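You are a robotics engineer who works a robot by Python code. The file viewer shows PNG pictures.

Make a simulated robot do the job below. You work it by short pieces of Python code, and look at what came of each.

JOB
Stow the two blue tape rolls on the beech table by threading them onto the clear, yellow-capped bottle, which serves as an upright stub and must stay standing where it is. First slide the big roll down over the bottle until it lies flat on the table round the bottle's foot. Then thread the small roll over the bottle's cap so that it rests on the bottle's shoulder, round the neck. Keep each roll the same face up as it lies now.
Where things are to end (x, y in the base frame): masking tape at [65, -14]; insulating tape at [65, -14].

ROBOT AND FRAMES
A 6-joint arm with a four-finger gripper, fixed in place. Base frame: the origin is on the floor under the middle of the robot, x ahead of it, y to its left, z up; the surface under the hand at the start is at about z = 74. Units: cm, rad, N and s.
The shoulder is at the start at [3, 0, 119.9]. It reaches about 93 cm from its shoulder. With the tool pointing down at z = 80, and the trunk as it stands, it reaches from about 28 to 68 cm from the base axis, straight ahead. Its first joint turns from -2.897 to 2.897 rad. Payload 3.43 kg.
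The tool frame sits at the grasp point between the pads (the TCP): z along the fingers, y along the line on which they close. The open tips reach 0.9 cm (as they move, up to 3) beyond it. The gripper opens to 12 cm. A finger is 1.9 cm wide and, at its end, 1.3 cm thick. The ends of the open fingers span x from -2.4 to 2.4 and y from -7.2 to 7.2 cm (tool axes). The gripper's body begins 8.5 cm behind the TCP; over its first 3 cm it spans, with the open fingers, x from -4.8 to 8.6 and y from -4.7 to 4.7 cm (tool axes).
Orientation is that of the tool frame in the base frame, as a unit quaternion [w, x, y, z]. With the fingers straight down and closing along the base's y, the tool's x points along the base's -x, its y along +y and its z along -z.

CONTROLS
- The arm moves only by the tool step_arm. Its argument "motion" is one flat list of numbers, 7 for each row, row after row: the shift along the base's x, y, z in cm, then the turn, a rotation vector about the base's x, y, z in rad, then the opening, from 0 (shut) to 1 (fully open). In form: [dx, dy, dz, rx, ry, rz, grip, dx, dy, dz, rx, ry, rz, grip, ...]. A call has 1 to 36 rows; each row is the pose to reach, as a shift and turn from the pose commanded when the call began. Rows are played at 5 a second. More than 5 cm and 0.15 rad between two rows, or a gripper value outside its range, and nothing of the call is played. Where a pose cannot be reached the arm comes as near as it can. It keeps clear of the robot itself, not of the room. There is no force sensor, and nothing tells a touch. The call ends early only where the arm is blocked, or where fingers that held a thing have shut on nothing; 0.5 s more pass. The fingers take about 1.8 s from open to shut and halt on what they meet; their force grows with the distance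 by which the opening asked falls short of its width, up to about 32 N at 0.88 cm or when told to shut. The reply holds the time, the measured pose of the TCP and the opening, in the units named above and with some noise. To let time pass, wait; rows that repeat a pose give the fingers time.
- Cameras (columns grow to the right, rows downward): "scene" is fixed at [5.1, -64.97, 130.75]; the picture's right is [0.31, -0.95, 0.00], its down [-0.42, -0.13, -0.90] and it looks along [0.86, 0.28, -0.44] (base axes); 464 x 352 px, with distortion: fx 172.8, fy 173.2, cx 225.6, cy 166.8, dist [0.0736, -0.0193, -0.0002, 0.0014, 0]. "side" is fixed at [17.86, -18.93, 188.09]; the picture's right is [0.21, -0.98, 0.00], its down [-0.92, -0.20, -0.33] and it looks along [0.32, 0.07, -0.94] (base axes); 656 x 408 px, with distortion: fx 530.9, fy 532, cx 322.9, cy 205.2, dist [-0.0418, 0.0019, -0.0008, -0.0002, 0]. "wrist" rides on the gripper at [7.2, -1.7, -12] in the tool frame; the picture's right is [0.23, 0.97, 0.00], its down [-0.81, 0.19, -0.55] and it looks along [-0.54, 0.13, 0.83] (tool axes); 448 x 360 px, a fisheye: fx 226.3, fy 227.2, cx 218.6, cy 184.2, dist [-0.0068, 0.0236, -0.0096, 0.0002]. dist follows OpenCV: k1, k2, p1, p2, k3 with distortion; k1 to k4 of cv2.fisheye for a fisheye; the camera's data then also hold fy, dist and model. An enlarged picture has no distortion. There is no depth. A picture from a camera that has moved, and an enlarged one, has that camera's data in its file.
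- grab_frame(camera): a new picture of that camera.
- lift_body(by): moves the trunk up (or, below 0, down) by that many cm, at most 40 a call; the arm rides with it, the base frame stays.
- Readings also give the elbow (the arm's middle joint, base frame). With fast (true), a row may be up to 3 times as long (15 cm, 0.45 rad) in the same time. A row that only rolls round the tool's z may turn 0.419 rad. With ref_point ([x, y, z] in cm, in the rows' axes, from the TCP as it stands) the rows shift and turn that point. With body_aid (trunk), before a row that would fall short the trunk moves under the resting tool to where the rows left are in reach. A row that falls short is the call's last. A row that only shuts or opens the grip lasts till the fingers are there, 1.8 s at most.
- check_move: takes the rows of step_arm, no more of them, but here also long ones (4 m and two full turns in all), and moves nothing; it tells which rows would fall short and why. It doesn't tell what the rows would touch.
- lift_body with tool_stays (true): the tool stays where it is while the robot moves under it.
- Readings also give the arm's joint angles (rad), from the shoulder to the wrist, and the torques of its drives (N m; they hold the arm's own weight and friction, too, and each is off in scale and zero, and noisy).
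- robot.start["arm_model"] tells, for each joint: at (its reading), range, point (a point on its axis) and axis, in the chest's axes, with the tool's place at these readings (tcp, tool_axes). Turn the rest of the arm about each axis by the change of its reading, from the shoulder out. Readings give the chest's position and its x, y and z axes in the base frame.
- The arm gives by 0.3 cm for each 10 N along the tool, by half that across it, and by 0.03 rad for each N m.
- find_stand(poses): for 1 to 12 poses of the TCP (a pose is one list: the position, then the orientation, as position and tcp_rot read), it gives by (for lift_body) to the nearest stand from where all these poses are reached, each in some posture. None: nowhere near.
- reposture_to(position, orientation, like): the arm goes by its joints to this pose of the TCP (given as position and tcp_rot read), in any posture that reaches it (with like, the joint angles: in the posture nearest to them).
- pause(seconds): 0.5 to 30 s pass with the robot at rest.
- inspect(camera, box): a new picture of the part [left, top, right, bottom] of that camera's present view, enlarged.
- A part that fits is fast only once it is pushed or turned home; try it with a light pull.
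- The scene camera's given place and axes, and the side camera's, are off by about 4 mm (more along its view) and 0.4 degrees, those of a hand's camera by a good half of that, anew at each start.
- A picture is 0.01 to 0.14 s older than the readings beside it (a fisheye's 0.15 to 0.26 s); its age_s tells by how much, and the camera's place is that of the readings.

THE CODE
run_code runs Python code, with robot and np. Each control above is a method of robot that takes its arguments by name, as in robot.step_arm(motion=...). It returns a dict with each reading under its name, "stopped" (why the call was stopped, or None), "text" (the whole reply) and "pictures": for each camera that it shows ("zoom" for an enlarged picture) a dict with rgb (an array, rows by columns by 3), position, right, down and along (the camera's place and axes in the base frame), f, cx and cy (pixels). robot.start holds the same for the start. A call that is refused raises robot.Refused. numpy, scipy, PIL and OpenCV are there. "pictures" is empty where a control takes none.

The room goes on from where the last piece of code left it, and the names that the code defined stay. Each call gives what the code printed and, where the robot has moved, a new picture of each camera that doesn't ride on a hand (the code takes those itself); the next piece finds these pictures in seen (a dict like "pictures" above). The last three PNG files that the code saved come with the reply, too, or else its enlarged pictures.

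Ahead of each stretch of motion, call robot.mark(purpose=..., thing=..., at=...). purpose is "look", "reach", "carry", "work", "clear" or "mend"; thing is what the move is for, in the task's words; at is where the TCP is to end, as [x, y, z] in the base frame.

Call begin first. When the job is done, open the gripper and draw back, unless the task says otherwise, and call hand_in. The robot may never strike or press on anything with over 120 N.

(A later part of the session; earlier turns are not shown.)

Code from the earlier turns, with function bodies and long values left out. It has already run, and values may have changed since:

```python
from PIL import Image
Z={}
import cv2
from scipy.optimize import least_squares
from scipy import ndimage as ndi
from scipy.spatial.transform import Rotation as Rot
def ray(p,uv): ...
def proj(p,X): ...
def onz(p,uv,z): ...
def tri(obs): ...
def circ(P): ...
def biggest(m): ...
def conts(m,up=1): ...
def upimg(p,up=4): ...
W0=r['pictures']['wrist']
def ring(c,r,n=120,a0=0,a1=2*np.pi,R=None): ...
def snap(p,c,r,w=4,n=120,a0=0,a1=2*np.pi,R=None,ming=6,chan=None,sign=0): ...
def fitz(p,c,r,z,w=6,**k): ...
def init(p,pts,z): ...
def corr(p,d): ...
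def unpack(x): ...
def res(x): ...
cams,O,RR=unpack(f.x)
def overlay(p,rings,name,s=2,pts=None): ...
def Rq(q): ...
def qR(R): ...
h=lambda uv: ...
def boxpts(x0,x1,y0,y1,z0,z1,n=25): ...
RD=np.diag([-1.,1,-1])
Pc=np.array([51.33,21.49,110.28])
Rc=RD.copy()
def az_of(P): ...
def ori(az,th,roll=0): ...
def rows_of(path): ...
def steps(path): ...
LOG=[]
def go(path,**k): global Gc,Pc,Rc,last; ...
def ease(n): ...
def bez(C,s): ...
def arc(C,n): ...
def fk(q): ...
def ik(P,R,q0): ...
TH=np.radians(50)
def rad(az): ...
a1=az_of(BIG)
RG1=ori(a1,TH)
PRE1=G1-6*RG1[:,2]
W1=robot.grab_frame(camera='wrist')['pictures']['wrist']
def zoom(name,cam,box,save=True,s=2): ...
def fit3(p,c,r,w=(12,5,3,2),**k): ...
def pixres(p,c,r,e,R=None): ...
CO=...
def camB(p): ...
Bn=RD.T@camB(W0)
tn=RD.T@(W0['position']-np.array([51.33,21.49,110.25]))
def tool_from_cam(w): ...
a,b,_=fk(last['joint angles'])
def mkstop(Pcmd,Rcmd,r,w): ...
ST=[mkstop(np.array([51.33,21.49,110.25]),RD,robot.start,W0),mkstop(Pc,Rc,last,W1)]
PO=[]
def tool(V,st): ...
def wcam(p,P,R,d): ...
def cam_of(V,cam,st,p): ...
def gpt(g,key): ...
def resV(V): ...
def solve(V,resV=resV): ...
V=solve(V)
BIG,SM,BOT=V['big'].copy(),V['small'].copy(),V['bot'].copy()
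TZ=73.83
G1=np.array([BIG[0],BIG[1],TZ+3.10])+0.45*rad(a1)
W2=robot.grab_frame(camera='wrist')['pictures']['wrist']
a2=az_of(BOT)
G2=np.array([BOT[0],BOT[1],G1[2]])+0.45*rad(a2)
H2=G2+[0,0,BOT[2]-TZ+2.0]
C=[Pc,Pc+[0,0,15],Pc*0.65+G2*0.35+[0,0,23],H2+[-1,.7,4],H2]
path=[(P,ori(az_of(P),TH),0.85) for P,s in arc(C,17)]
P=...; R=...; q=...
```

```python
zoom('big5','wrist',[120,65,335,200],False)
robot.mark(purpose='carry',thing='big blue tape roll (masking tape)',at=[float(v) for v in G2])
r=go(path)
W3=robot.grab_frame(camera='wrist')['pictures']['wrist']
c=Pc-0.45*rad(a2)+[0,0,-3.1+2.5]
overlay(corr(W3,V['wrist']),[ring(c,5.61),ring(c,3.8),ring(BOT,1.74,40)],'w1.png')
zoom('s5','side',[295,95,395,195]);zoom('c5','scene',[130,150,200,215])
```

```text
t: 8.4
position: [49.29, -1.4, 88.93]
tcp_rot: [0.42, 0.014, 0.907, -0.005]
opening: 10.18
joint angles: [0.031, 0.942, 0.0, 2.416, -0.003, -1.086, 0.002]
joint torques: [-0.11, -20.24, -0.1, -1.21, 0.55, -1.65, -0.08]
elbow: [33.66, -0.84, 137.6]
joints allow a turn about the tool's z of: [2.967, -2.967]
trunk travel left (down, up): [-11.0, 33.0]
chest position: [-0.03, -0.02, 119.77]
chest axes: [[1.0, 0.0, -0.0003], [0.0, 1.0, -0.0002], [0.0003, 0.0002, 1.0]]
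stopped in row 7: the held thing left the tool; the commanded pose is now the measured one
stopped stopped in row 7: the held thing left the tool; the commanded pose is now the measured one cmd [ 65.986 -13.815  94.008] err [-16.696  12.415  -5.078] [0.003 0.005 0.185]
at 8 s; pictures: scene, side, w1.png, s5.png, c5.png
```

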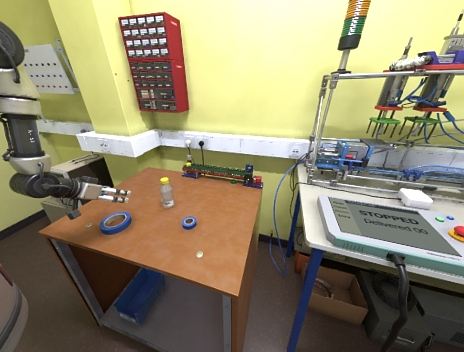

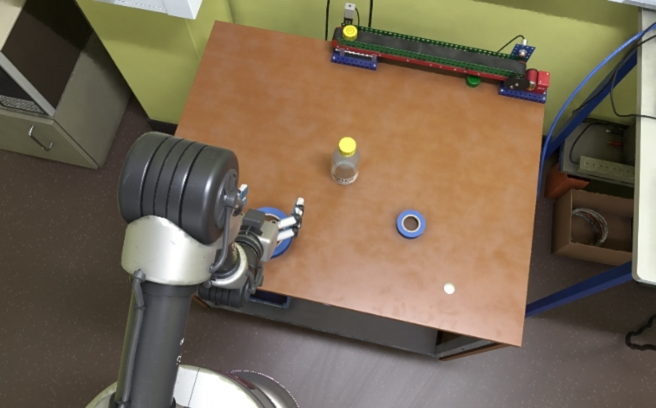

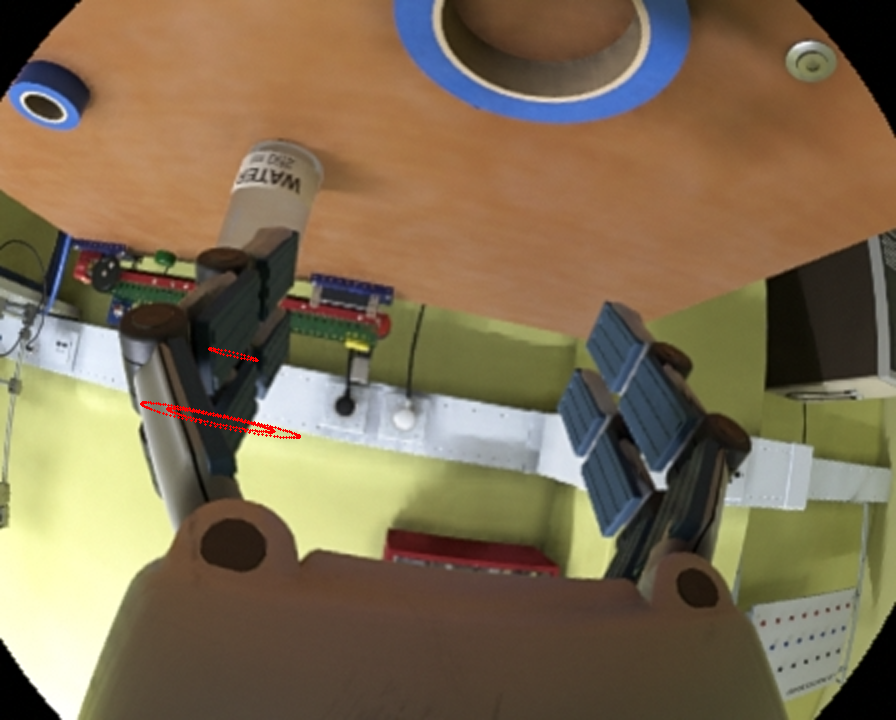

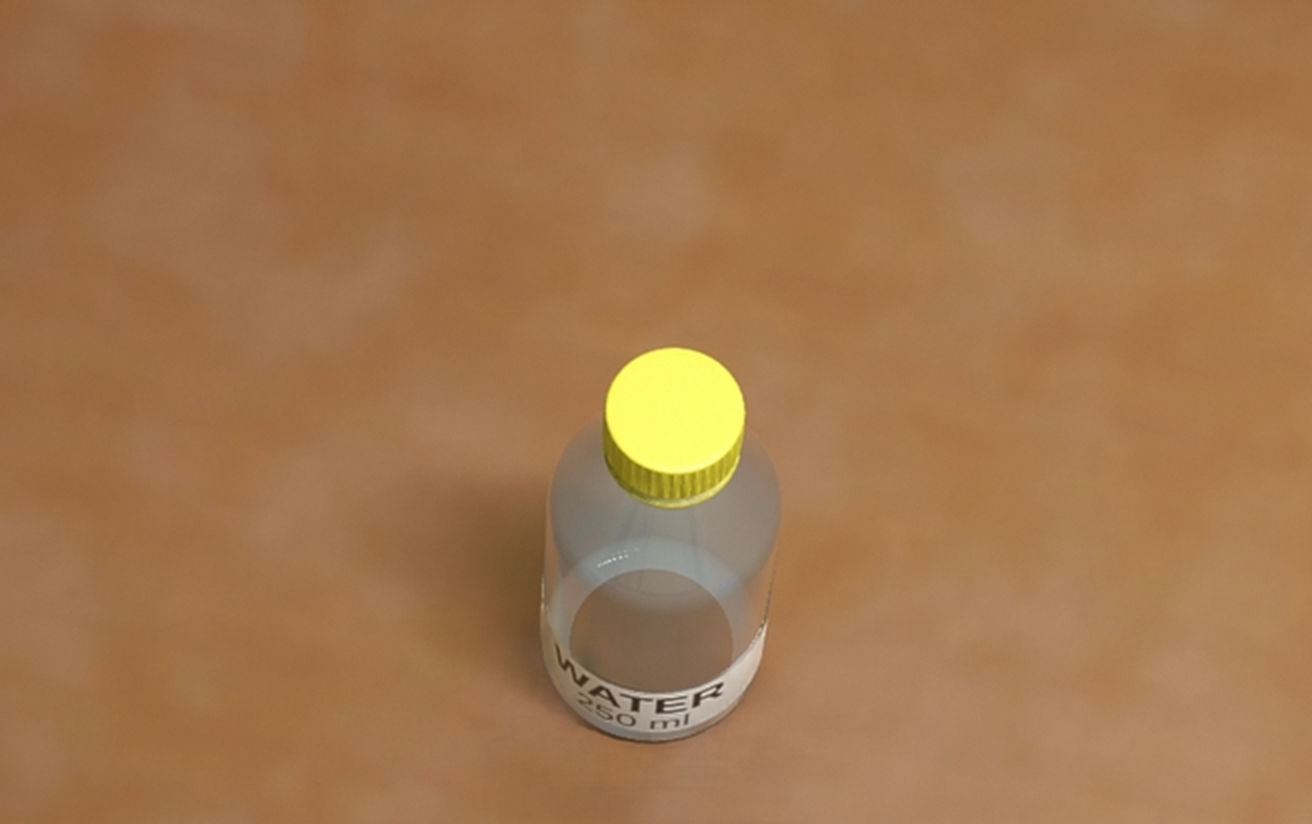

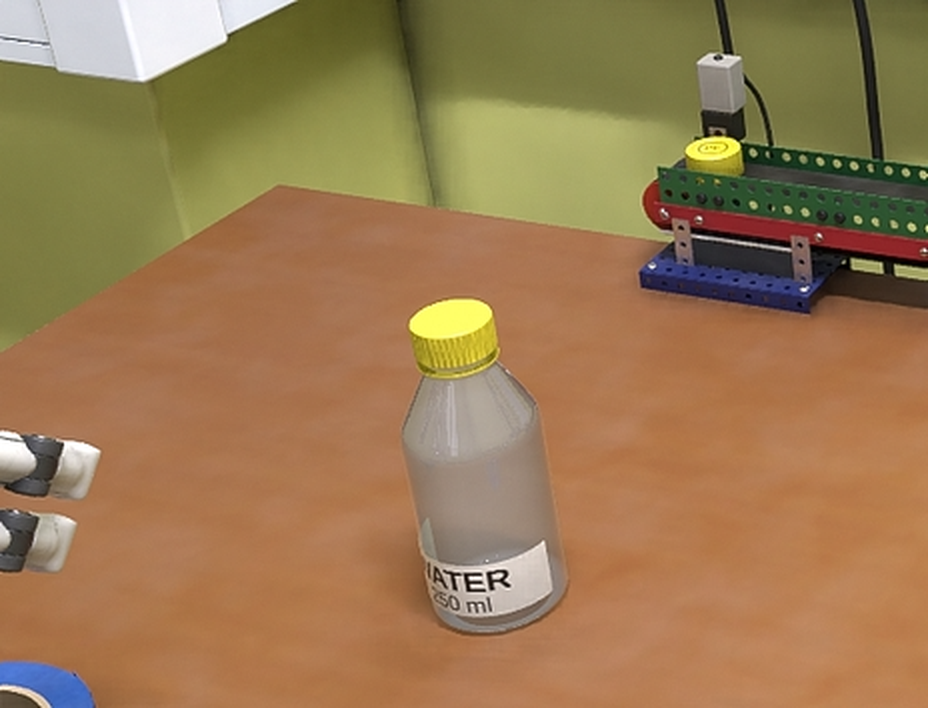

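```python
Pc=np.array(last['position']);Rc=Rq(last['tcp_rot']);Gc=.85
print(tool_from_cam(W3)[0],fk(last['joint angles'])[0],Pc)
Pg,Rg=mkstop(G1,RG1,LOG[1][2],W2)
p=wcam(Z['big5'],Pg,Rg,V['wrist'])
def padpts(w,ext):
    L=[]
    for sy in(-1,1):
        for x0,x1 in((.45,2.34),(-2.34,-.45)):
            L.append(boxpts(x0,x1,sy*w/2,sy*w/2,-1.83+ext,.8+ext,12))
    return np.vstack(L)
overlay(p,[ring(BIG,5.61),ring(BIG,3.8),ring(BIG-[0,0,2.5],5.61),padpts(10.96,.55)@Rg.T+Pg],'a.png',s=3)
overlay(corr(Z['g4'],V['scene']),[ring(BIG,5.61),ring(BIG,3.8),ring(BIG-[0,0,2.5],5.61),padpts(10.96,.55)@Rg.T+Pg],'b.png',s=3)
p=corr(zoom('big6','scene',[90,203,140,243],False),V['scene'])
im=upimg(Z['big6']);cs=conts(biggest((im[...,0]>200)&(im[...,1]>175)&(im[...,0]-im[...,2]>25)),4)
q=circ(onz(p,cs[0],BIG[2]))[0]
e,q,s=fitz(p,q,q[2],BIG[2],w=3,chan=[-1,-.5,.3]);print(q,s)
BIG2=np.array([q[0],q[1],BIG[2]])
overlay(p,[ring(BIG2,5.61),ring(BIG2,3.8)],'c.png')
```

```text
[49.197 -1.312 88.996] [49.246 -1.411 88.915] [49.29 -1.4  88.93]
[47.272  0.054  4.107] 0.004607327608061932
at 8 s; pictures: a.png, b.png, c.png
```

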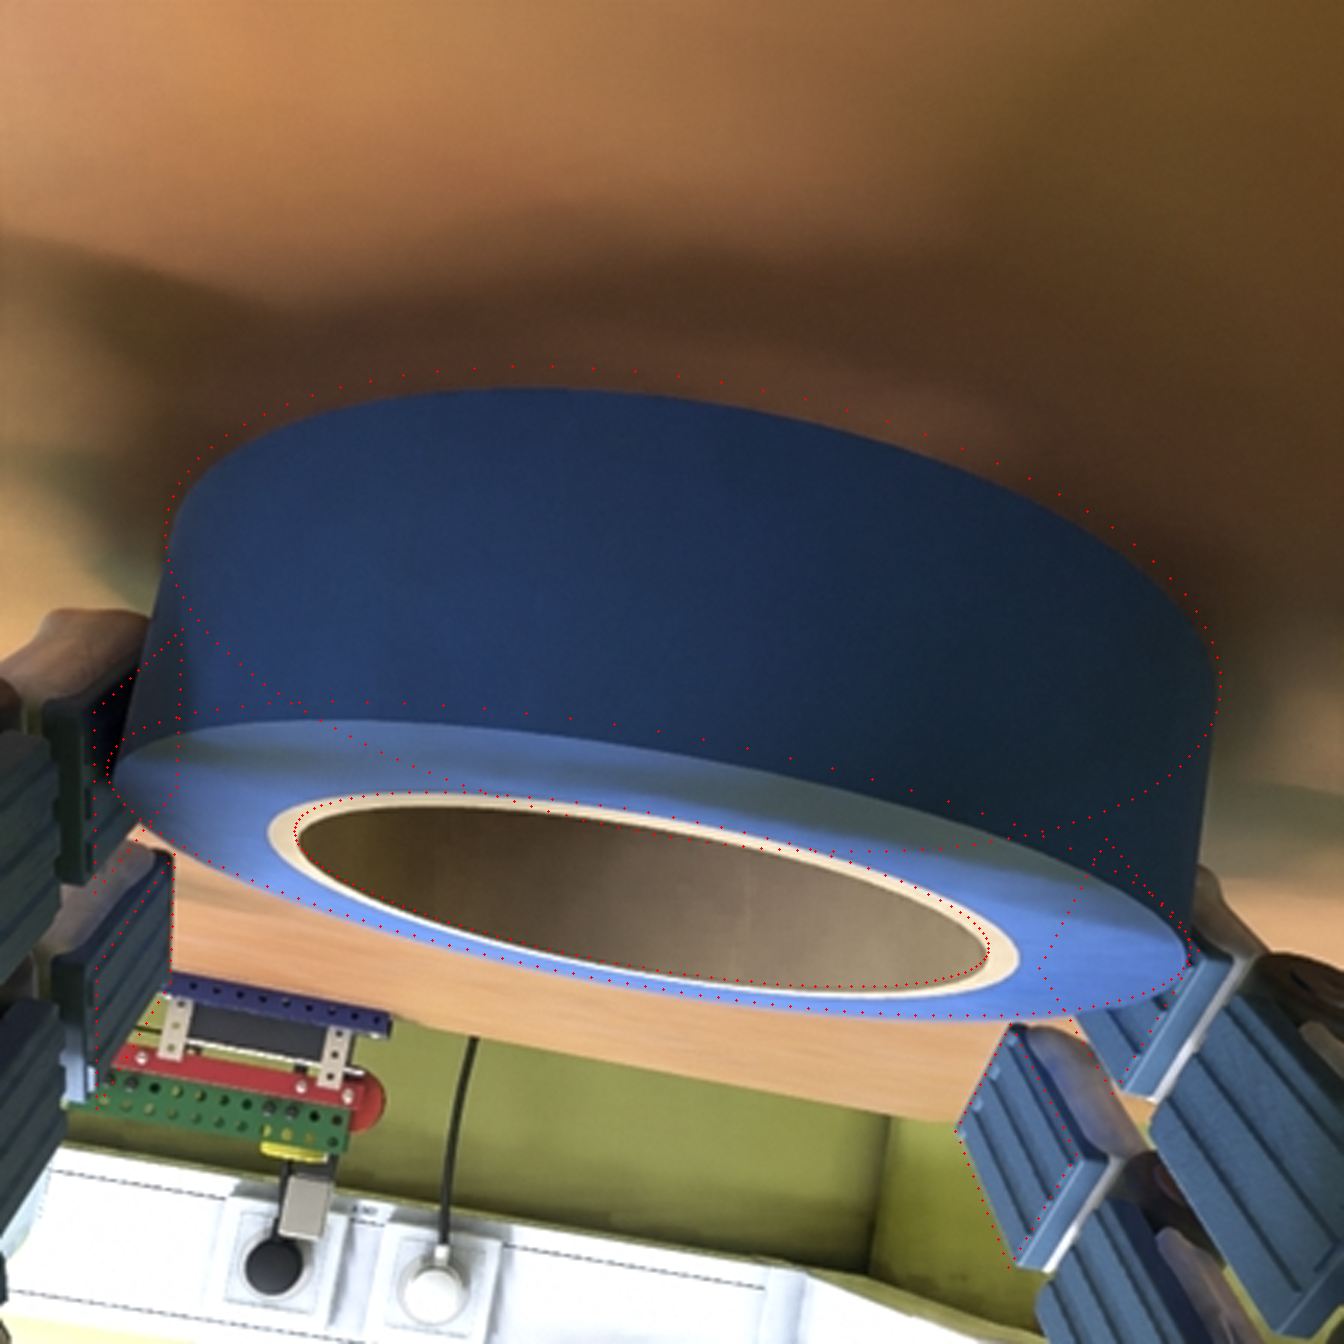

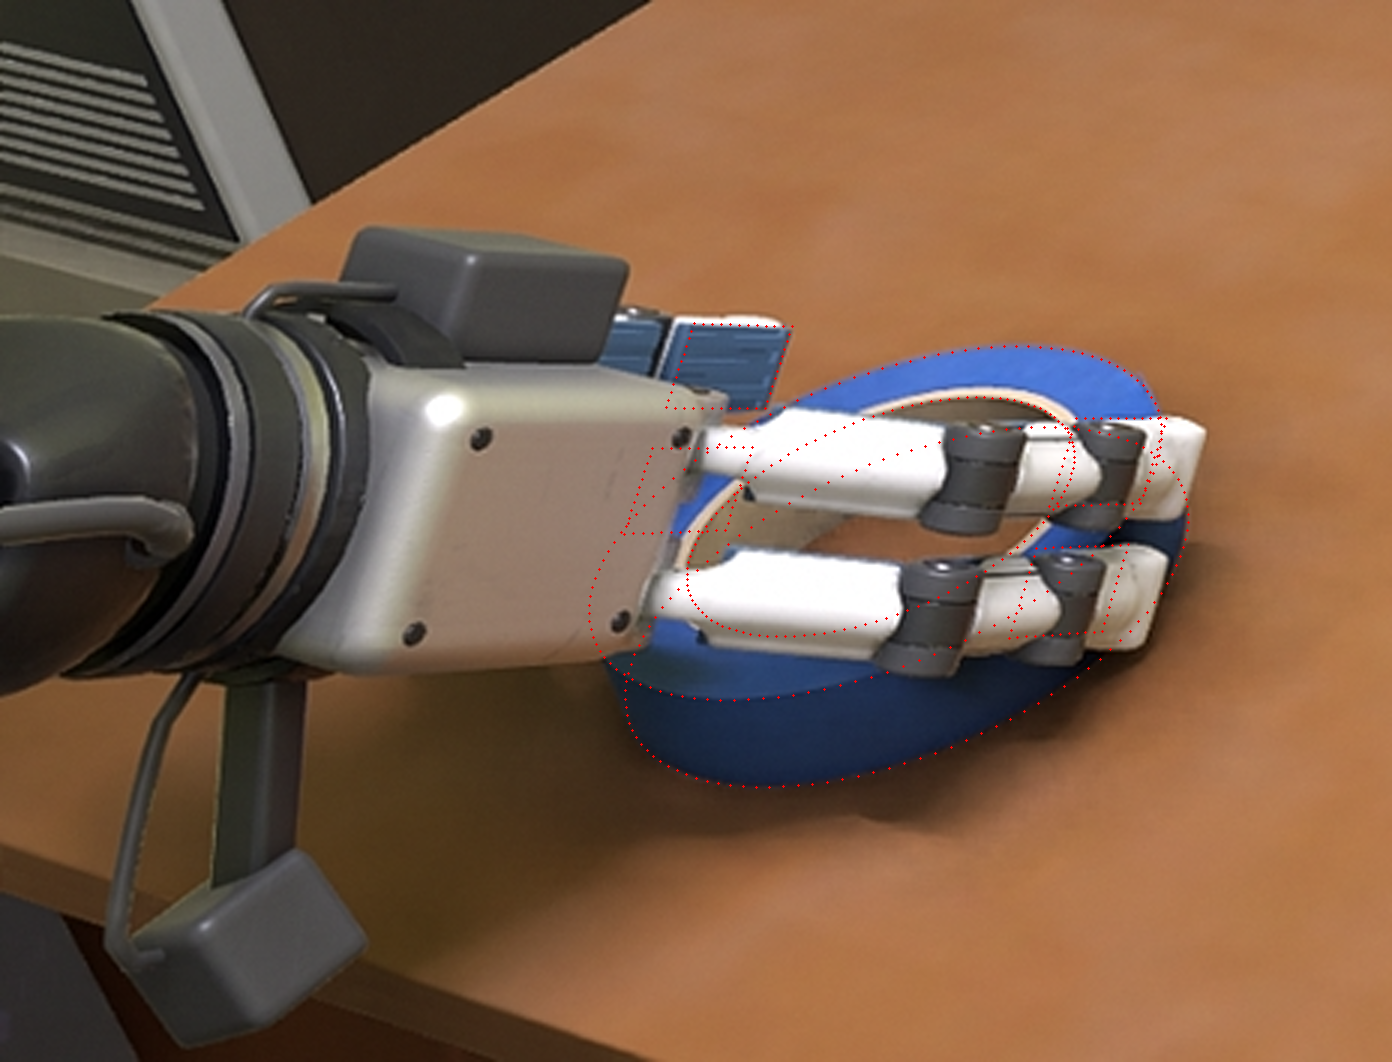

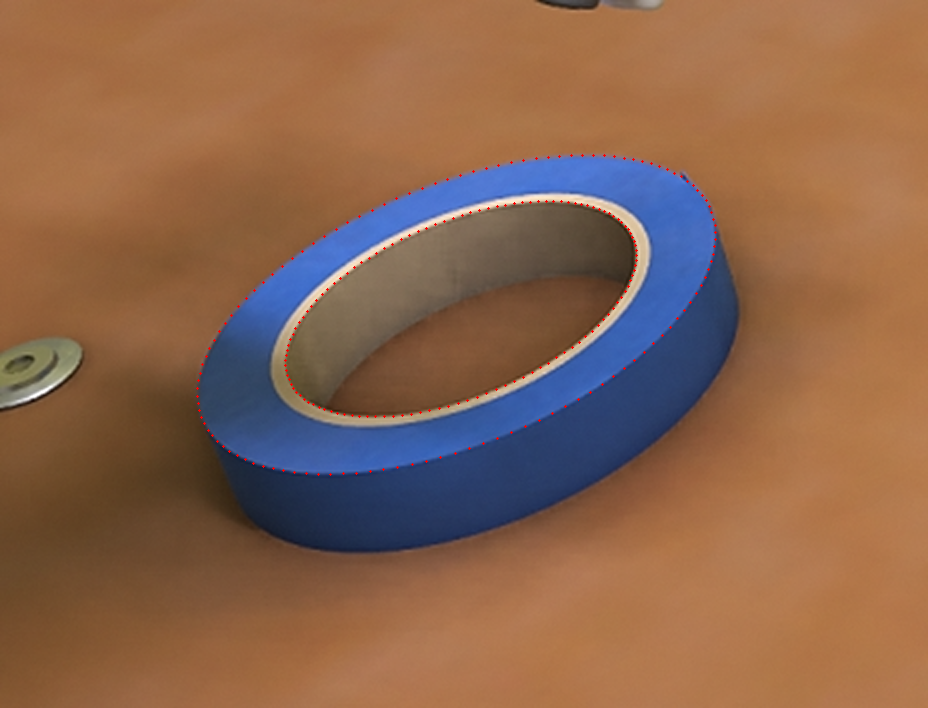

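```python
zoom('free','wrist',[100,90,380,290],False);zoom('freel','wrist',[85,100,170,215],False)
def tcam(p): return wcam(p,np.zeros(3),np.eye(3),V['wrist'])
def rect(p,x,yr,zr,s=110):
    ys=np.arange(yr[0],yr[1],1/s);zs=np.arange(zr[1],zr[0],-1/s)
    Y,Zz=np.meshgrid(ys,zs);uv=proj(tcam(p),np.c_[x+0*Y.ravel(),Y.ravel(),Zz.ravel()]).reshape(*Y.shape,2).astype(np.float32)
    im=cv2.remap(p['rgb'],uv[...,0],uv[...,1],cv2.INTER_CUBIC)
    im=(255*(im/255.)**.6).astype(np.uint8)
    for y in np.arange(np.ceil(yr[0]*2)/2,yr[1],.5): im[::4,int((y-yr[0])*s)]=(255,0,0) if y%1==0 else (255,255,0)
    for z in np.arange(np.floor(zr[1]),zr[0],-1): im[int((zr[1]-z)*s),::4]=(255,0,0)
    return im
Image.fromarray(np.hstack([rect(p,2.34,(-8,-4.5),(-4,3)) for p in (Z['fl'],Z['big5'],W2,Z['freel'])])).save('a.png')
Image.fromarray(np.hstack([rect(p,2.34,(4.5,8.5),(-7,3),80) for p in (W1,W2,W3)])).save('b.png')
for k,uv,c in (('big2',(698,176),BIG),('big6',(684,176),BIG2)):
    d=onz(corr(Z[k],V['scene']),h(uv),BIG[2])[0]-c;print(np.degrees(np.arctan2(d[1],d[0])))
```

```text
-22.093315165338833
-15.539953224820318
at 8 s; pictures: a.png, b.png
```

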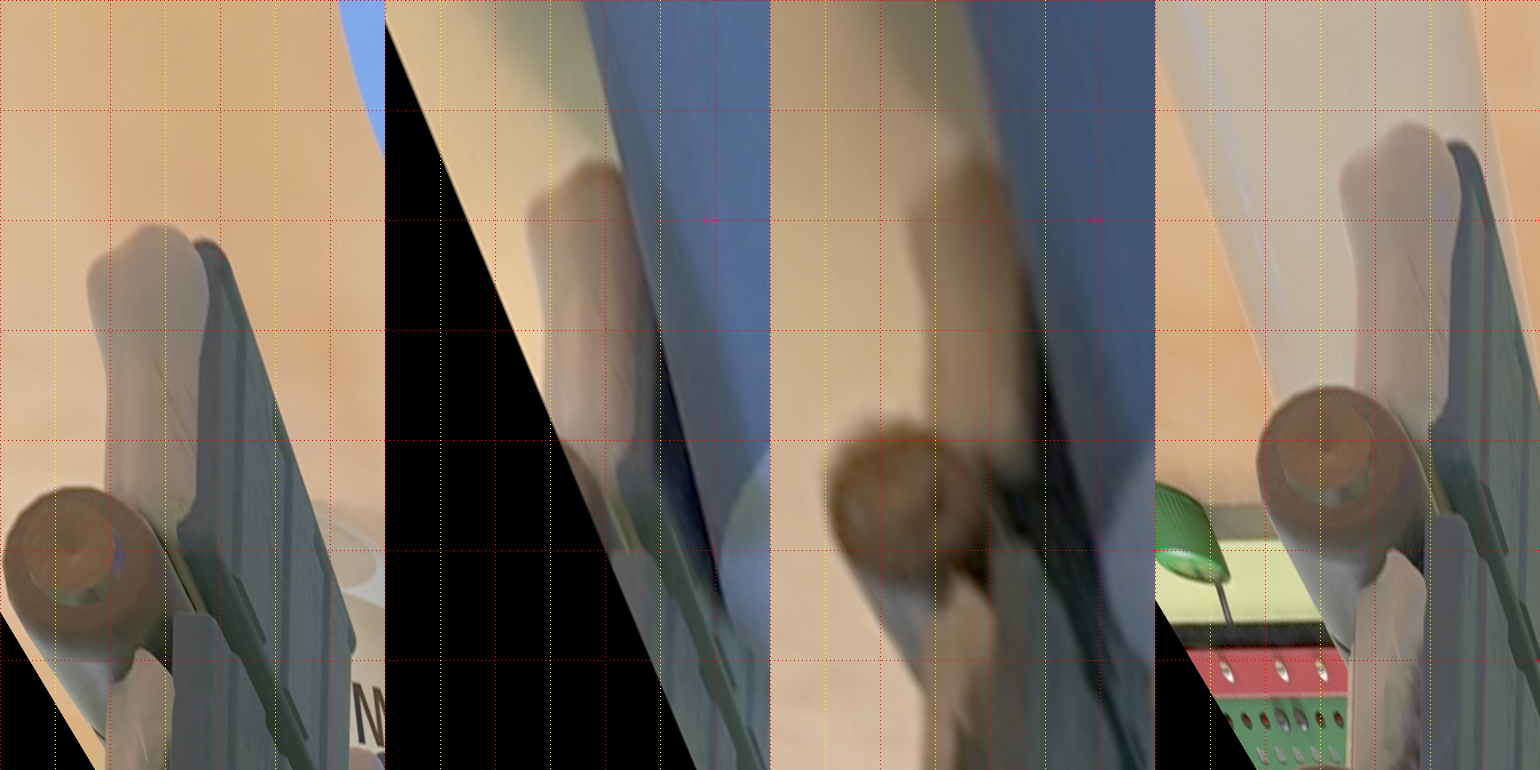

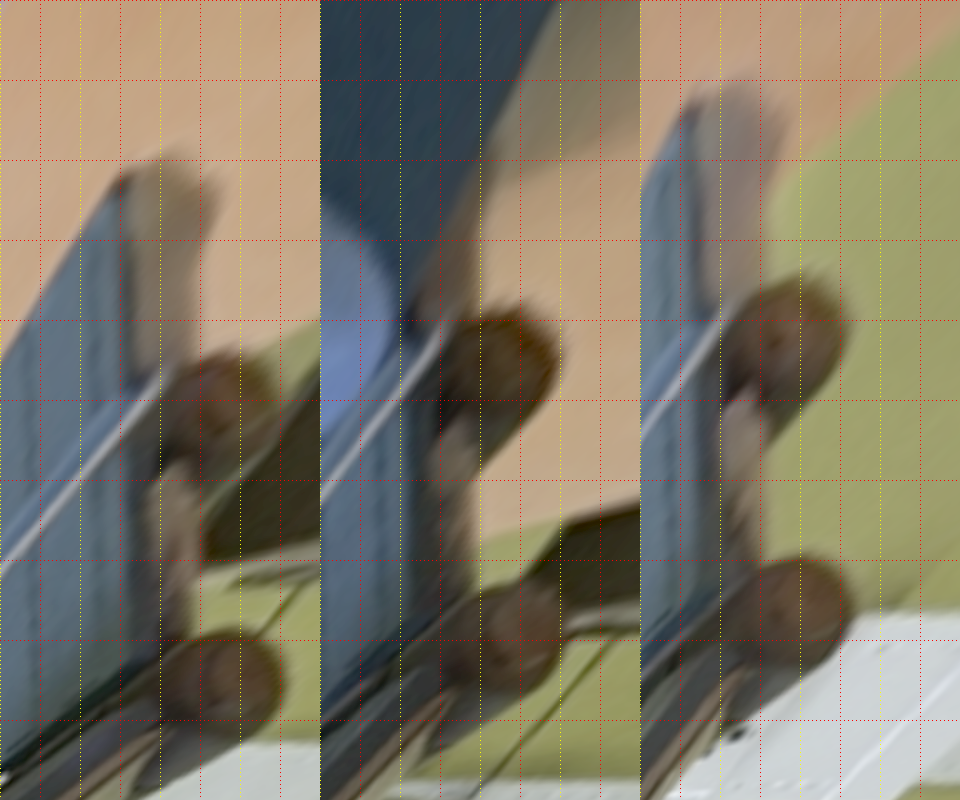

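```python
def in_tool(p,P,R):
    q=dict(p);q['position']=R.T@(p['position']-P)
    for k in('right','down','along'): q[k]=R.T@p[k]
    return q
t2=in_tool(corr(Z['g2'],V['scene']),*tool(V,0));t3=in_tool(corr(Z['g3'],V['scene']),*tool(V,1));t4=in_tool(corr(Z['g4'],V['scene']),Pg,Rg);t1=in_tool(corr(Z['g1'],V['side']),*tool(V,0))
print('plate front',tri([(t2,h((553,339))),(t3,h((285,191))),(t4,h((421,172)))]))
print('plate back',tri([(t2,h((523,265))),(t3,h((160,186))),(t4,h((315,166))),(t1,h((588,91)))]))
def rb(v): return np.interp(v,[0,9.7,12.9,13,15.1,15.11],[3,3,1.65,1.8,1.8,0])
for th in (35,38,40):
    t=np.radians(th);Hh=2.4*np.sin(t)+1.55*np.cos(t)+.15
    uv=lambda x,z:np.array([-x*np.cos(t)+z*np.sin(t),Hh-x*np.sin(t)-z*np.cos(t)])
    uc=uv(0,1.42)[0]-.1
    print(th,Hh,uc,[uv(x,1.42) for x in(2.34,.45,-.45)])
    for nm,x,z in(('plate',-4.8,-9.9),('box',-4.8,-8.5),('body',-2.5,-8.5)):
        u,v=uv(x,z);print('  ',nm,round(uc-u-rb(v),2))
# second look at the roll with the wrist camera
Pn,Rn=mkstop(fk(last['joint angles'])[0],fk(last['joint angles'])[1],last,W3)
p=wcam(zoom('big7','wrist',[190,0,350,70],False),Pn,Rn,V['wrist'])
e,q,s=fitz(p,BIG2,4.11,BIG[2],w=6,chan=[-1,-.5,.3],a0=-1.3,a1=1.3);print(q,s,BIG2)
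p=corr(zoom('big8','side',[245,195,310,265],False),V['side'])
overlay(p,[ring(BIG2,5.61),ring(BIG2,3.8)],'c.png')
print(Pn,Pc,Rot.from_matrix(Rn@Rc.T).as_rotvec())
```

```text
plate front (array([-4.71 , -1.508, -9.705]), [np.float64(0.013942663807315889), np.float64(0.004021232289707195), np.float64(0.012048370535167413)])
plate back (array([ -4.697,  -1.46 , -13.047]), [np.float64(0.007616981549651864), np.float64(0.03634540035730467), np.float64(0.03309066547473919), np.float64(0.010806469523222813)])
35 2.7962691158904476 0.7144785396184854 [array([-1.102,  0.291]), array([0.446, 1.375]), array([1.183, 1.891])]
   plate 0.66
   box -0.16
   body 1.17
38 2.849004208871999 0.7742392949624347 [array([-0.97 ,  0.289]), array([0.52 , 1.453]), array([1.229, 2.007])]
   plate 1.29
   box 0.41
   body 1.62
40 2.88005915008211 0.8127584057548857 [array([-0.88 ,  0.288]), array([0.568, 1.503]), array([1.257, 2.082])]
   plate 1.7
   box 0.77
   body 1.91
[47.49   0.     4.157] 0.0029452106826735117 [47.272  0.054 76.327]
[49.244 -1.375 88.947] [49.29 -1.4  88.93] [-0.001 -0.    -0.001]
at 8 s; pictures: c.png
```

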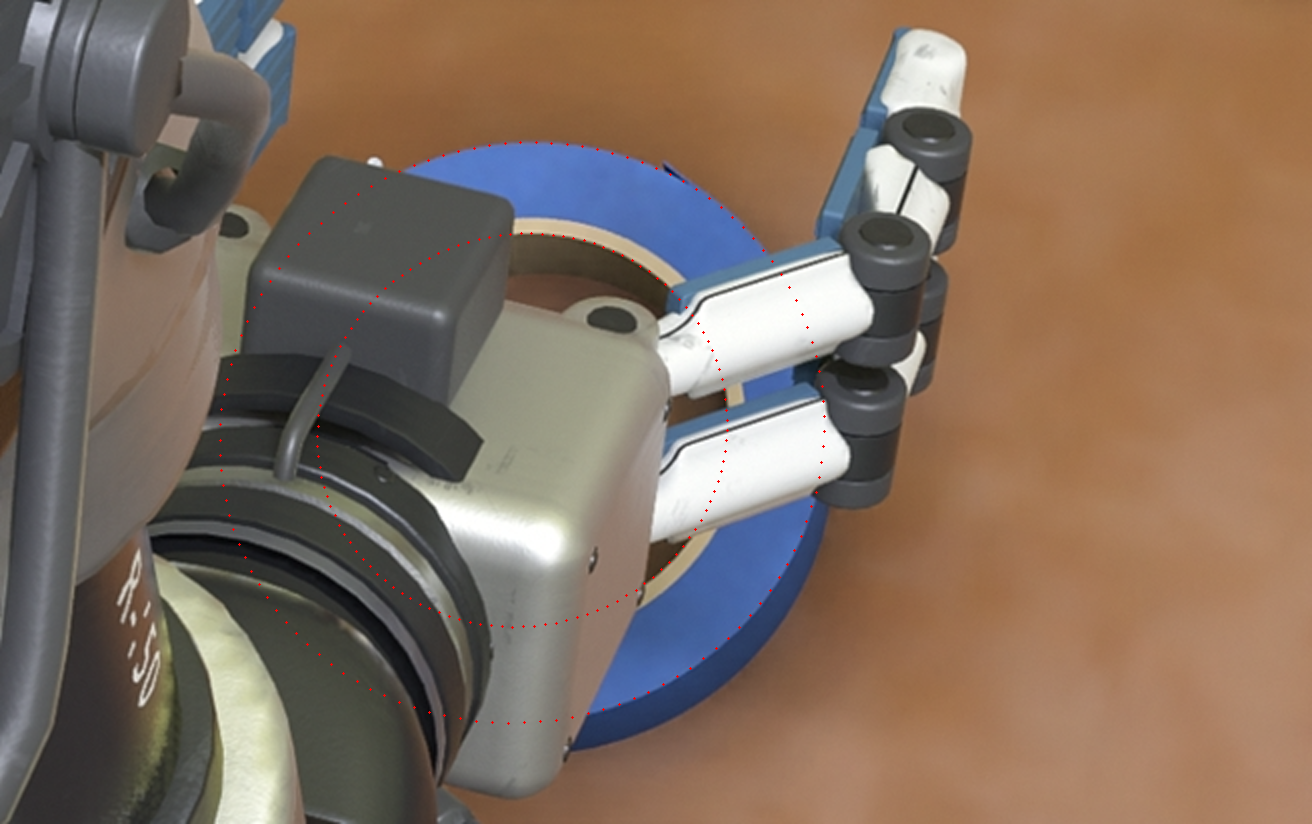

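```python
ST+= [(Pg,Rg),(Pn,Rn)]
V['s2']=np.zeros(6);V['s3']=np.zeros(6)
for i,uv in enumerate([(321,292),(454,292),(276,423),(413,414)]): PO.append((('screw',-1,i),'scene',2,Z['g4'],h(uv),.6))
V['bigB']=BIG2.copy();V['bigB','core']=np.array([4.113])
p=wcam(Z['big7'],Pn,Rn,V['wrist']);e,q,s=fitz(p,BIG2,4.11,BIG[2],w=6,chan=[-1,-.5,.3],a0=-1.3,a1=1.3);CO.append(('bigB','core','wrist',3,Z['big7'],e))
p=corr(Z['big6'],V['scene']);e,q,s=fitz(p,BIG2,4.11,BIG[2],w=3,chan=[-1,-.5,.3]);CO.append(('bigB','core','scene',3,Z['big6'],e))
p=wcam(zoom('small7','wrist',[0,26,50,70],False),Pn,Rn,V['wrist']);e,c,s,fr=fit3(p,SM,2.04,w=(10,4,2),chan=[-1,-.5,.3]);print(c,s,fr);CO.append(('small','core','wrist',3,Z['small7'],e))
p=wcam(Z['big5'],Pg,Rg,V['wrist']);e5,c,s,fr=fit3(p,BIG,4.113,w=(6,3,2),chan=[-1,-.5,.3]);print('in grip',c,s,fr)
e6,c,s,fr=fit3(p,c,5.61,w=(6,3,2));print('in grip',c,s,fr)
f=least_squares(lambda q:np.r_[pixres(p,q[:3],4.113,e5,Rot.from_rotvec([q[3],q[4],0]).as_matrix()),pixres(p,q[:3],5.609,e6,Rot.from_rotvec([q[3],q[4],0]).as_matrix())],np.r_[c,0,0]);print(f.x,f.fun.std())
def screws(p,P,R):
    out=[]
    for i in range(4):
        u,v=proj(corr(p,V['scene']),P+R@gpt(V['g'],('screw',-1,i)))[0];u0,v0=int(round(u)),int(round(v))
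        w=p['rgb'][v0-8:v0+9,u0-8:u0+9].astype(float).mean(2);m=ndi.binary_fill_holes(biggest(w<0.5*(np.median(w)+w.min())))
        cy,cx=ndi.center_of_mass(m);out.append(np.array([u0-8+cx,v0-8+cy]));print('screw',out[-1]-[u,v],m.sum())
    return out
zoom('g5','scene',[60,172,135,222])
for i,uv in enumerate(screws(Z['g5'],Pn,Rn)): PO.append((('screw',-1,i),'scene',3,Z['g5'],uv,.6))
def resV2(V): return np.r_[resV(V),(V['bigB'][2]-V['big'][2])/.005,(V['bigB','core']-V['big','core'])/.002]
V=solve(V,resV2)
for i,(P,R) in ((1,(PRE1,RG1)),(2,(G1,RG1)),(3,(Pc,Rc))):
    a,b=tool(V,i);print(i,a-P,Rot.from_matrix(b@R.T).as_rotvec())
```

```text
[ 56.157 -30.74   75.866] 0.14014590116410083 1.0
in grip [46.614  0.331 76.402] 0.11695162966671942 1.0
in grip [46.642  0.336 76.391] 0.2843763879336671 0.940677966101695
[46.612  0.331 76.397 -0.001  0.002] 0.18256473397931922
screw [0.549 1.632] 48
screw [0.357 1.729] 32
screw [0.974 1.792] 44
screw [0.714 1.852] 34
side [ 0.28   0.001  0.17  -0.002 -0.001 -0.005] +- [0.138 0.122 0.195 0.001 0.001 0.002]
scene [-0.461  0.282  0.105  0.007 -0.001  0.01 ] +- [0.139 0.084 0.193 0.001 0.002 0.001]
wrist [-0.163  0.011  0.455  0.003 -0.002  0.   ] +- [0.024 0.04  0.067 0.001 0.002 0.001]
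big [46.475  0.251 76.403] +- [0.054 0.032 0.053]
small [ 56.196 -30.718  75.78 ] +- [0.084 0.069 0.054]
bot [ 65.521 -13.788  88.994] +- [0.064 0.057 0.054]
g [  2.341   0.45    5.987   6.095   0.758  -1.883   1.75    4.346 -14.143  -9.934   2.436   3.093  -8.98 ] +- [0.011 0.01  0.02  0.022 0.061 0.065 0.008 0.041 0.08  0.075 0.035 0.029 0.075]
s0 [ 0.042  0.027  0.025 -0.    -0.002 -0.001] +- [0.043 0.04  0.043 0.001 0.001 0.002]
s1 [-0.007 -0.08   0.069  0.001 -0.002 -0.001] +- [0.033 0.031 0.034 0.001 0.001 0.002]
('big', 'core') [4.116] +- [0.007]
('big', 'in') [3.804] +- [0.007]
('big', 'out') [5.613] +- [0.009]
('small', 'core') [2.044] +- [0.004]
('small', 'in') [1.731] +- [0.004]
('small', 'out') [3.112] +- [0.006]
('bot', 'top') [1.731] +- [0.007]
s2 [-0.011  0.006 -0.     0.    -0.    -0.   ] +- [0.039 0.044 0.042 0.003 0.002 0.003]
s3 [-0.021  0.045 -0.089 -0.     0.002  0.004] +- [0.035 0.033 0.033 0.001 0.001 0.002]
bigB [47.254  0.007 76.406] +- [0.055 0.033 0.053]
('bigB', 'core') [4.116] +- [0.007]
cost 55.88052708987904 3318
1 [-0.012 -0.067  0.093] [ 0.001 -0.002 -0.   ]
2 [0.028 0.022 0.012] [ 0.     0.002 -0.001]
3 [-0.067  0.07  -0.072] [-0.002  0.002  0.003]
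at 8 s; pictures: g5.png
```

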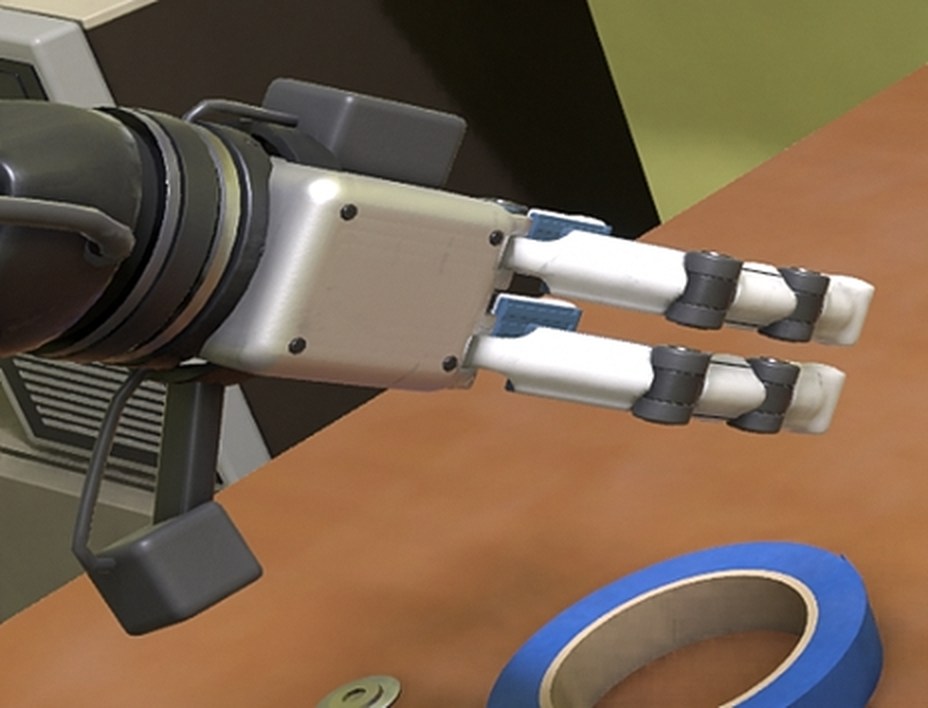

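```python
a,b=tool(V,3);Pc=(Pc+2*a)/3;Rc=Rot.from_matrix(np.array([Rc,b,b])).mean().as_matrix()
def go(path,**k):
    global Pc,Rc,Gc,last
    r=robot.step_arm(motion=rows_of(path),**k); last=r
    Pc,Rc,Gc=np.array(path[-1][0],float),path[-1][1].copy(),path[-1][2]
    LOG.append((Pc.copy(),Rc.copy(),r))
    print(r['text']); print('cmd',Pc,'err',np.array(r['position'])-Pc,Rot.from_matrix(Rq(r['tcp_rot'])@Rc.T).as_rotvec())
    if r['stopped']: Pc,Rc=np.array(r['position']),Rq(r['tcp_rot']);print('STOPPED')
    return r
BIG,SM,BOT=V['bigB'].copy(),V['small'].copy(),V['bot'].copy();TZ=73.9
TH=np.radians(38);a1=az_of(BIG);RG1=ori(a1,TH)
G1=np.array([BIG[0],BIG[1],TZ+2.87])-0.68*rad(a1)
Rs=Rc.copy();dv=Rot.from_matrix(RG1@Rs.T).as_rotvec()
path=[(P,Rot.from_rotvec(dv*min(1,s*1.3)).as_matrix()@Rs,1.0) for P,s in arc([Pc,G1+[-1,0,8],G1+[-2,0,4.5],G1],11)]
for P,_,_ in path: print(P-G1)
robot.mark(purpose='mend',thing='big blue tape roll (masking tape)',at=[float(v) for v in G1])
r=go(path)
W4=robot.grab_frame(camera='wrist')['pictures']['wrist']
def roll_in_tool(name,c0,R0_,box,rs,w=(12,5,3,2),save='a.png',hh=2.5):
    p=tcam(zoom(name,'wrist',box,False))
    e1,c,s,fr=fit3(p,c0,rs[0],w=w,chan=[-1,-.5,.3],R=R0_)
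    e2,c2,s2,fr2=fit3(p,c,rs[1],w=(5,3,2),R=R0_)
    RR_=lambda q:R0_@Rot.from_rotvec([q[3],q[4],0]).as_matrix()
    f=least_squares(lambda q:np.r_[pixres(p,q[:3],rs[0],e1,RR_(q)),pixres(p,q[:3],rs[1],e2,RR_(q))],np.r_[c,0,0])
    c,R=f.x[:3],RR_(f.x);print(name,'tool',c,'tilt',f.x[3:],'rms',f.fun.std().round(2),fr,fr2)
    if save: overlay(p,[ring(c,rs[0],R=R),ring(c,rs[1],R=R),ring(c-hh*R[:,2],rs[1],R=R)],save)
    return c,R
c0=Rc.T@(BIG-Pc)
cA,RA=roll_in_tool('big9',c0,Rc.T,[110,55,345,215],(4.116,5.613))
print('offset from plan (base axes)',Rc@(cA-c0))
```

```text
[ 2.47  -1.285 11.885]
[ 1.932 -1.091 11.248]
[ 1.171 -0.825 10.256]
[ 0.326 -0.541  8.951]
[-0.427 -0.295  7.379]
[-0.905 -0.125  5.632]
[-1.002 -0.038  3.878]
[-0.784 -0.008  2.314]
[-0.431 -0.001  1.085]
[-0.124 -0.     0.287]
[0. 0. 0.]
t: 11.0
position: [46.61, 0.08, 76.89]
tcp_rot: [0.325, 0.001, 0.946, -0.001]
opening: 11.98
joint angles: [-0.002, 1.216, 0.0, 2.225, 0.005, -0.963, 0.0]
joint torques: [0.48, -21.88, -0.29, 0.04, 0.39, -1.32, -0.12]
elbow: [37.28, 0.04, 128.74]
joints allow a turn about the tool's z of: [2.967, -2.967]
trunk travel left (down, up): [-11.0, 33.0]
chest position: [-0.06, -0.05, 119.78]
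chest axes: [[1.0, 0.0, 0.0], [0.0, 1.0, 0.0], [0.0, 0.0, 1.0]]
cmd [46.574  0.006 76.77 ] err [0.036 0.074 0.12 ] [-0.001  0.001 -0.004]
big9 tool [-0.269  0.041  0.905] tilt [0.001 0.003] rms 0.12 1.0 0.9833333333333333
offset from plan (base axes) [ 0.089  0.041 -0.183]
at 11 s; pictures: scene, side, a.png
```

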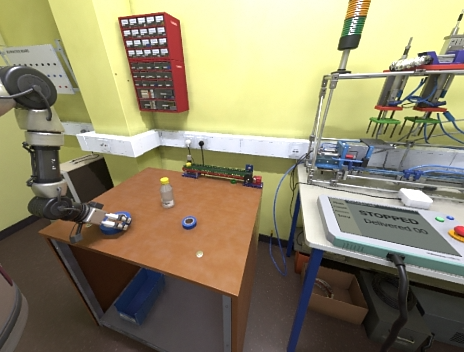

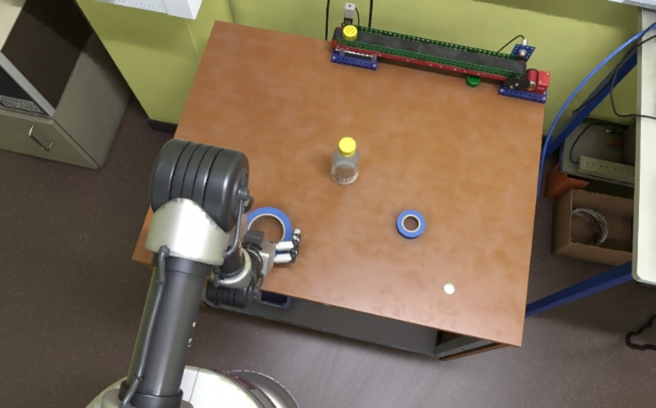

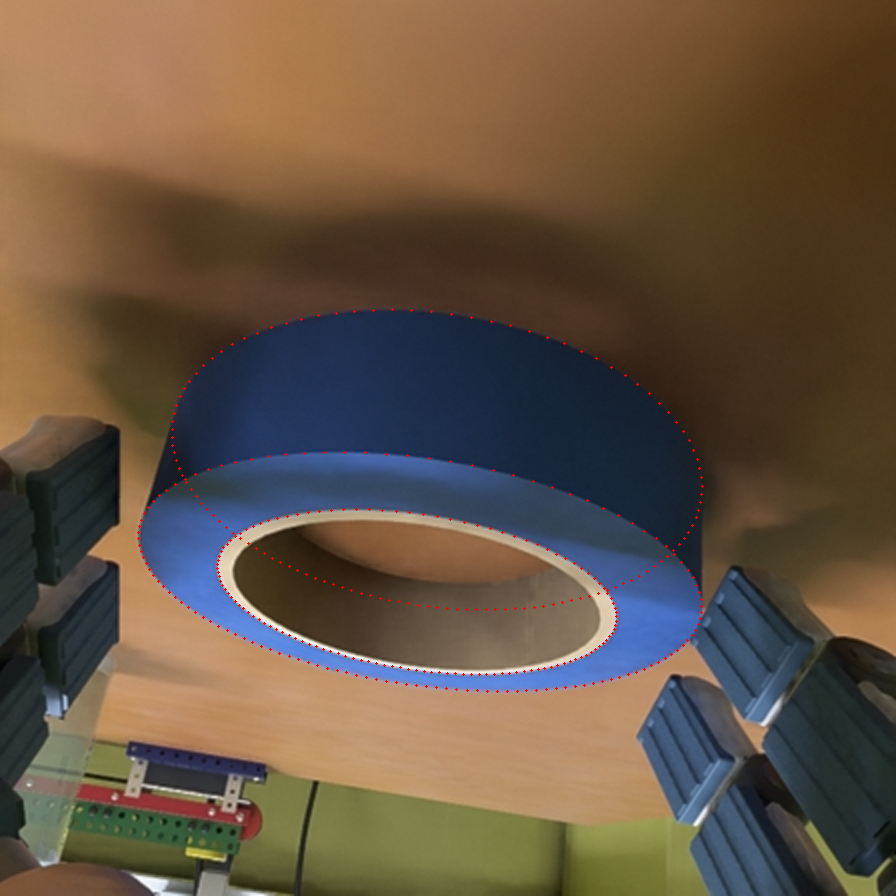

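```python
G1=Pc+[0.15,0.04,-0.19]
r=go([(G1,RG1,1.0),(G1,RG1,0.8)])
cB,RB=roll_in_tool('big10',cA-Rc.T@[0.05,0.04,-0.19],RA,[110,55,345,215],(4.116,5.613))
print(Rc@cB)
r=go([(G1+[0,0,z],RG1,0.8) for z in (0.2,0.7,1.4,1.9,2.0)])
W5=robot.grab_frame(camera='wrist')['pictures']['wrist']
cC,RC=roll_in_tool('big11',cB,RB,[110,55,345,215],(4.116,5.613),save='b.png')
print(Rc@cC)
zoom('g6','scene',[75,195,140,245]);
```

```text
t: 11.8
position: [46.83, 0.08, 76.71]
tcp_rot: [0.325, 0.0, 0.946, 0.0]
opening: 10.87
joint angles: [-0.003, 1.222, 0.0, 2.217, 0.005, -0.96, 0.002]
joint torques: [0.07, -22.2, -0.32, 0.18, 0.63, -1.11, -0.11]
elbow: [37.5, 0.11, 128.4]
joints allow a turn about the tool's z of: [2.967, -2.967]
trunk travel left (down, up): [-11.0, 33.0]
chest position: [-0.06, -0.05, 119.78]
chest axes: [[1.0, 0.0, 0.0], [0.0, 1.0, 0.0], [0.0, 0.0, 1.0]]
cmd [46.724  0.046 76.58 ] err [0.106 0.034 0.13 ] [-0.     0.001 -0.001]
big10 tool [-0.344  0.003  0.488] tilt [-0. -0.] rms 0.15 1.0 0.9743589743589743
[ 0.571  0.004 -0.173]
t: 13.2
position: [46.84, -0.03, 78.73]
tcp_rot: [0.325, 0.001, 0.946, -0.001]
opening: 10.87
joint angles: [-0.003, 1.161, 0.0, 2.258, 0.005, -0.941, 0.002]
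joint torques: [0.17, -21.42, -0.31, -0.54, 0.44, -1.29, -0.09]
elbow: [36.79, 0.24, 130.69]
joints allow a turn about the tool's z of: [2.967, -2.967]
trunk travel left (down, up): [-11.0, 33.0]
chest position: [-0.06, -0.05, 119.78]
chest axes: [[1.0, 0.0, 0.0], [0.0, 1.0, 0.0], [0.0, 0.0, 1.0]]
cmd [46.724  0.046 78.58 ] err [ 0.116 -0.076  0.15 ] [-0.001  0.001 -0.004]
big11 tool [-0.343 -0.004  0.505] tilt [-0.  0.] rms 0.12 1.0 0.9478260869565217
[ 0.581 -0.003 -0.187]
at 13 s; pictures: scene, side, a.png, b.png, g6.png
```

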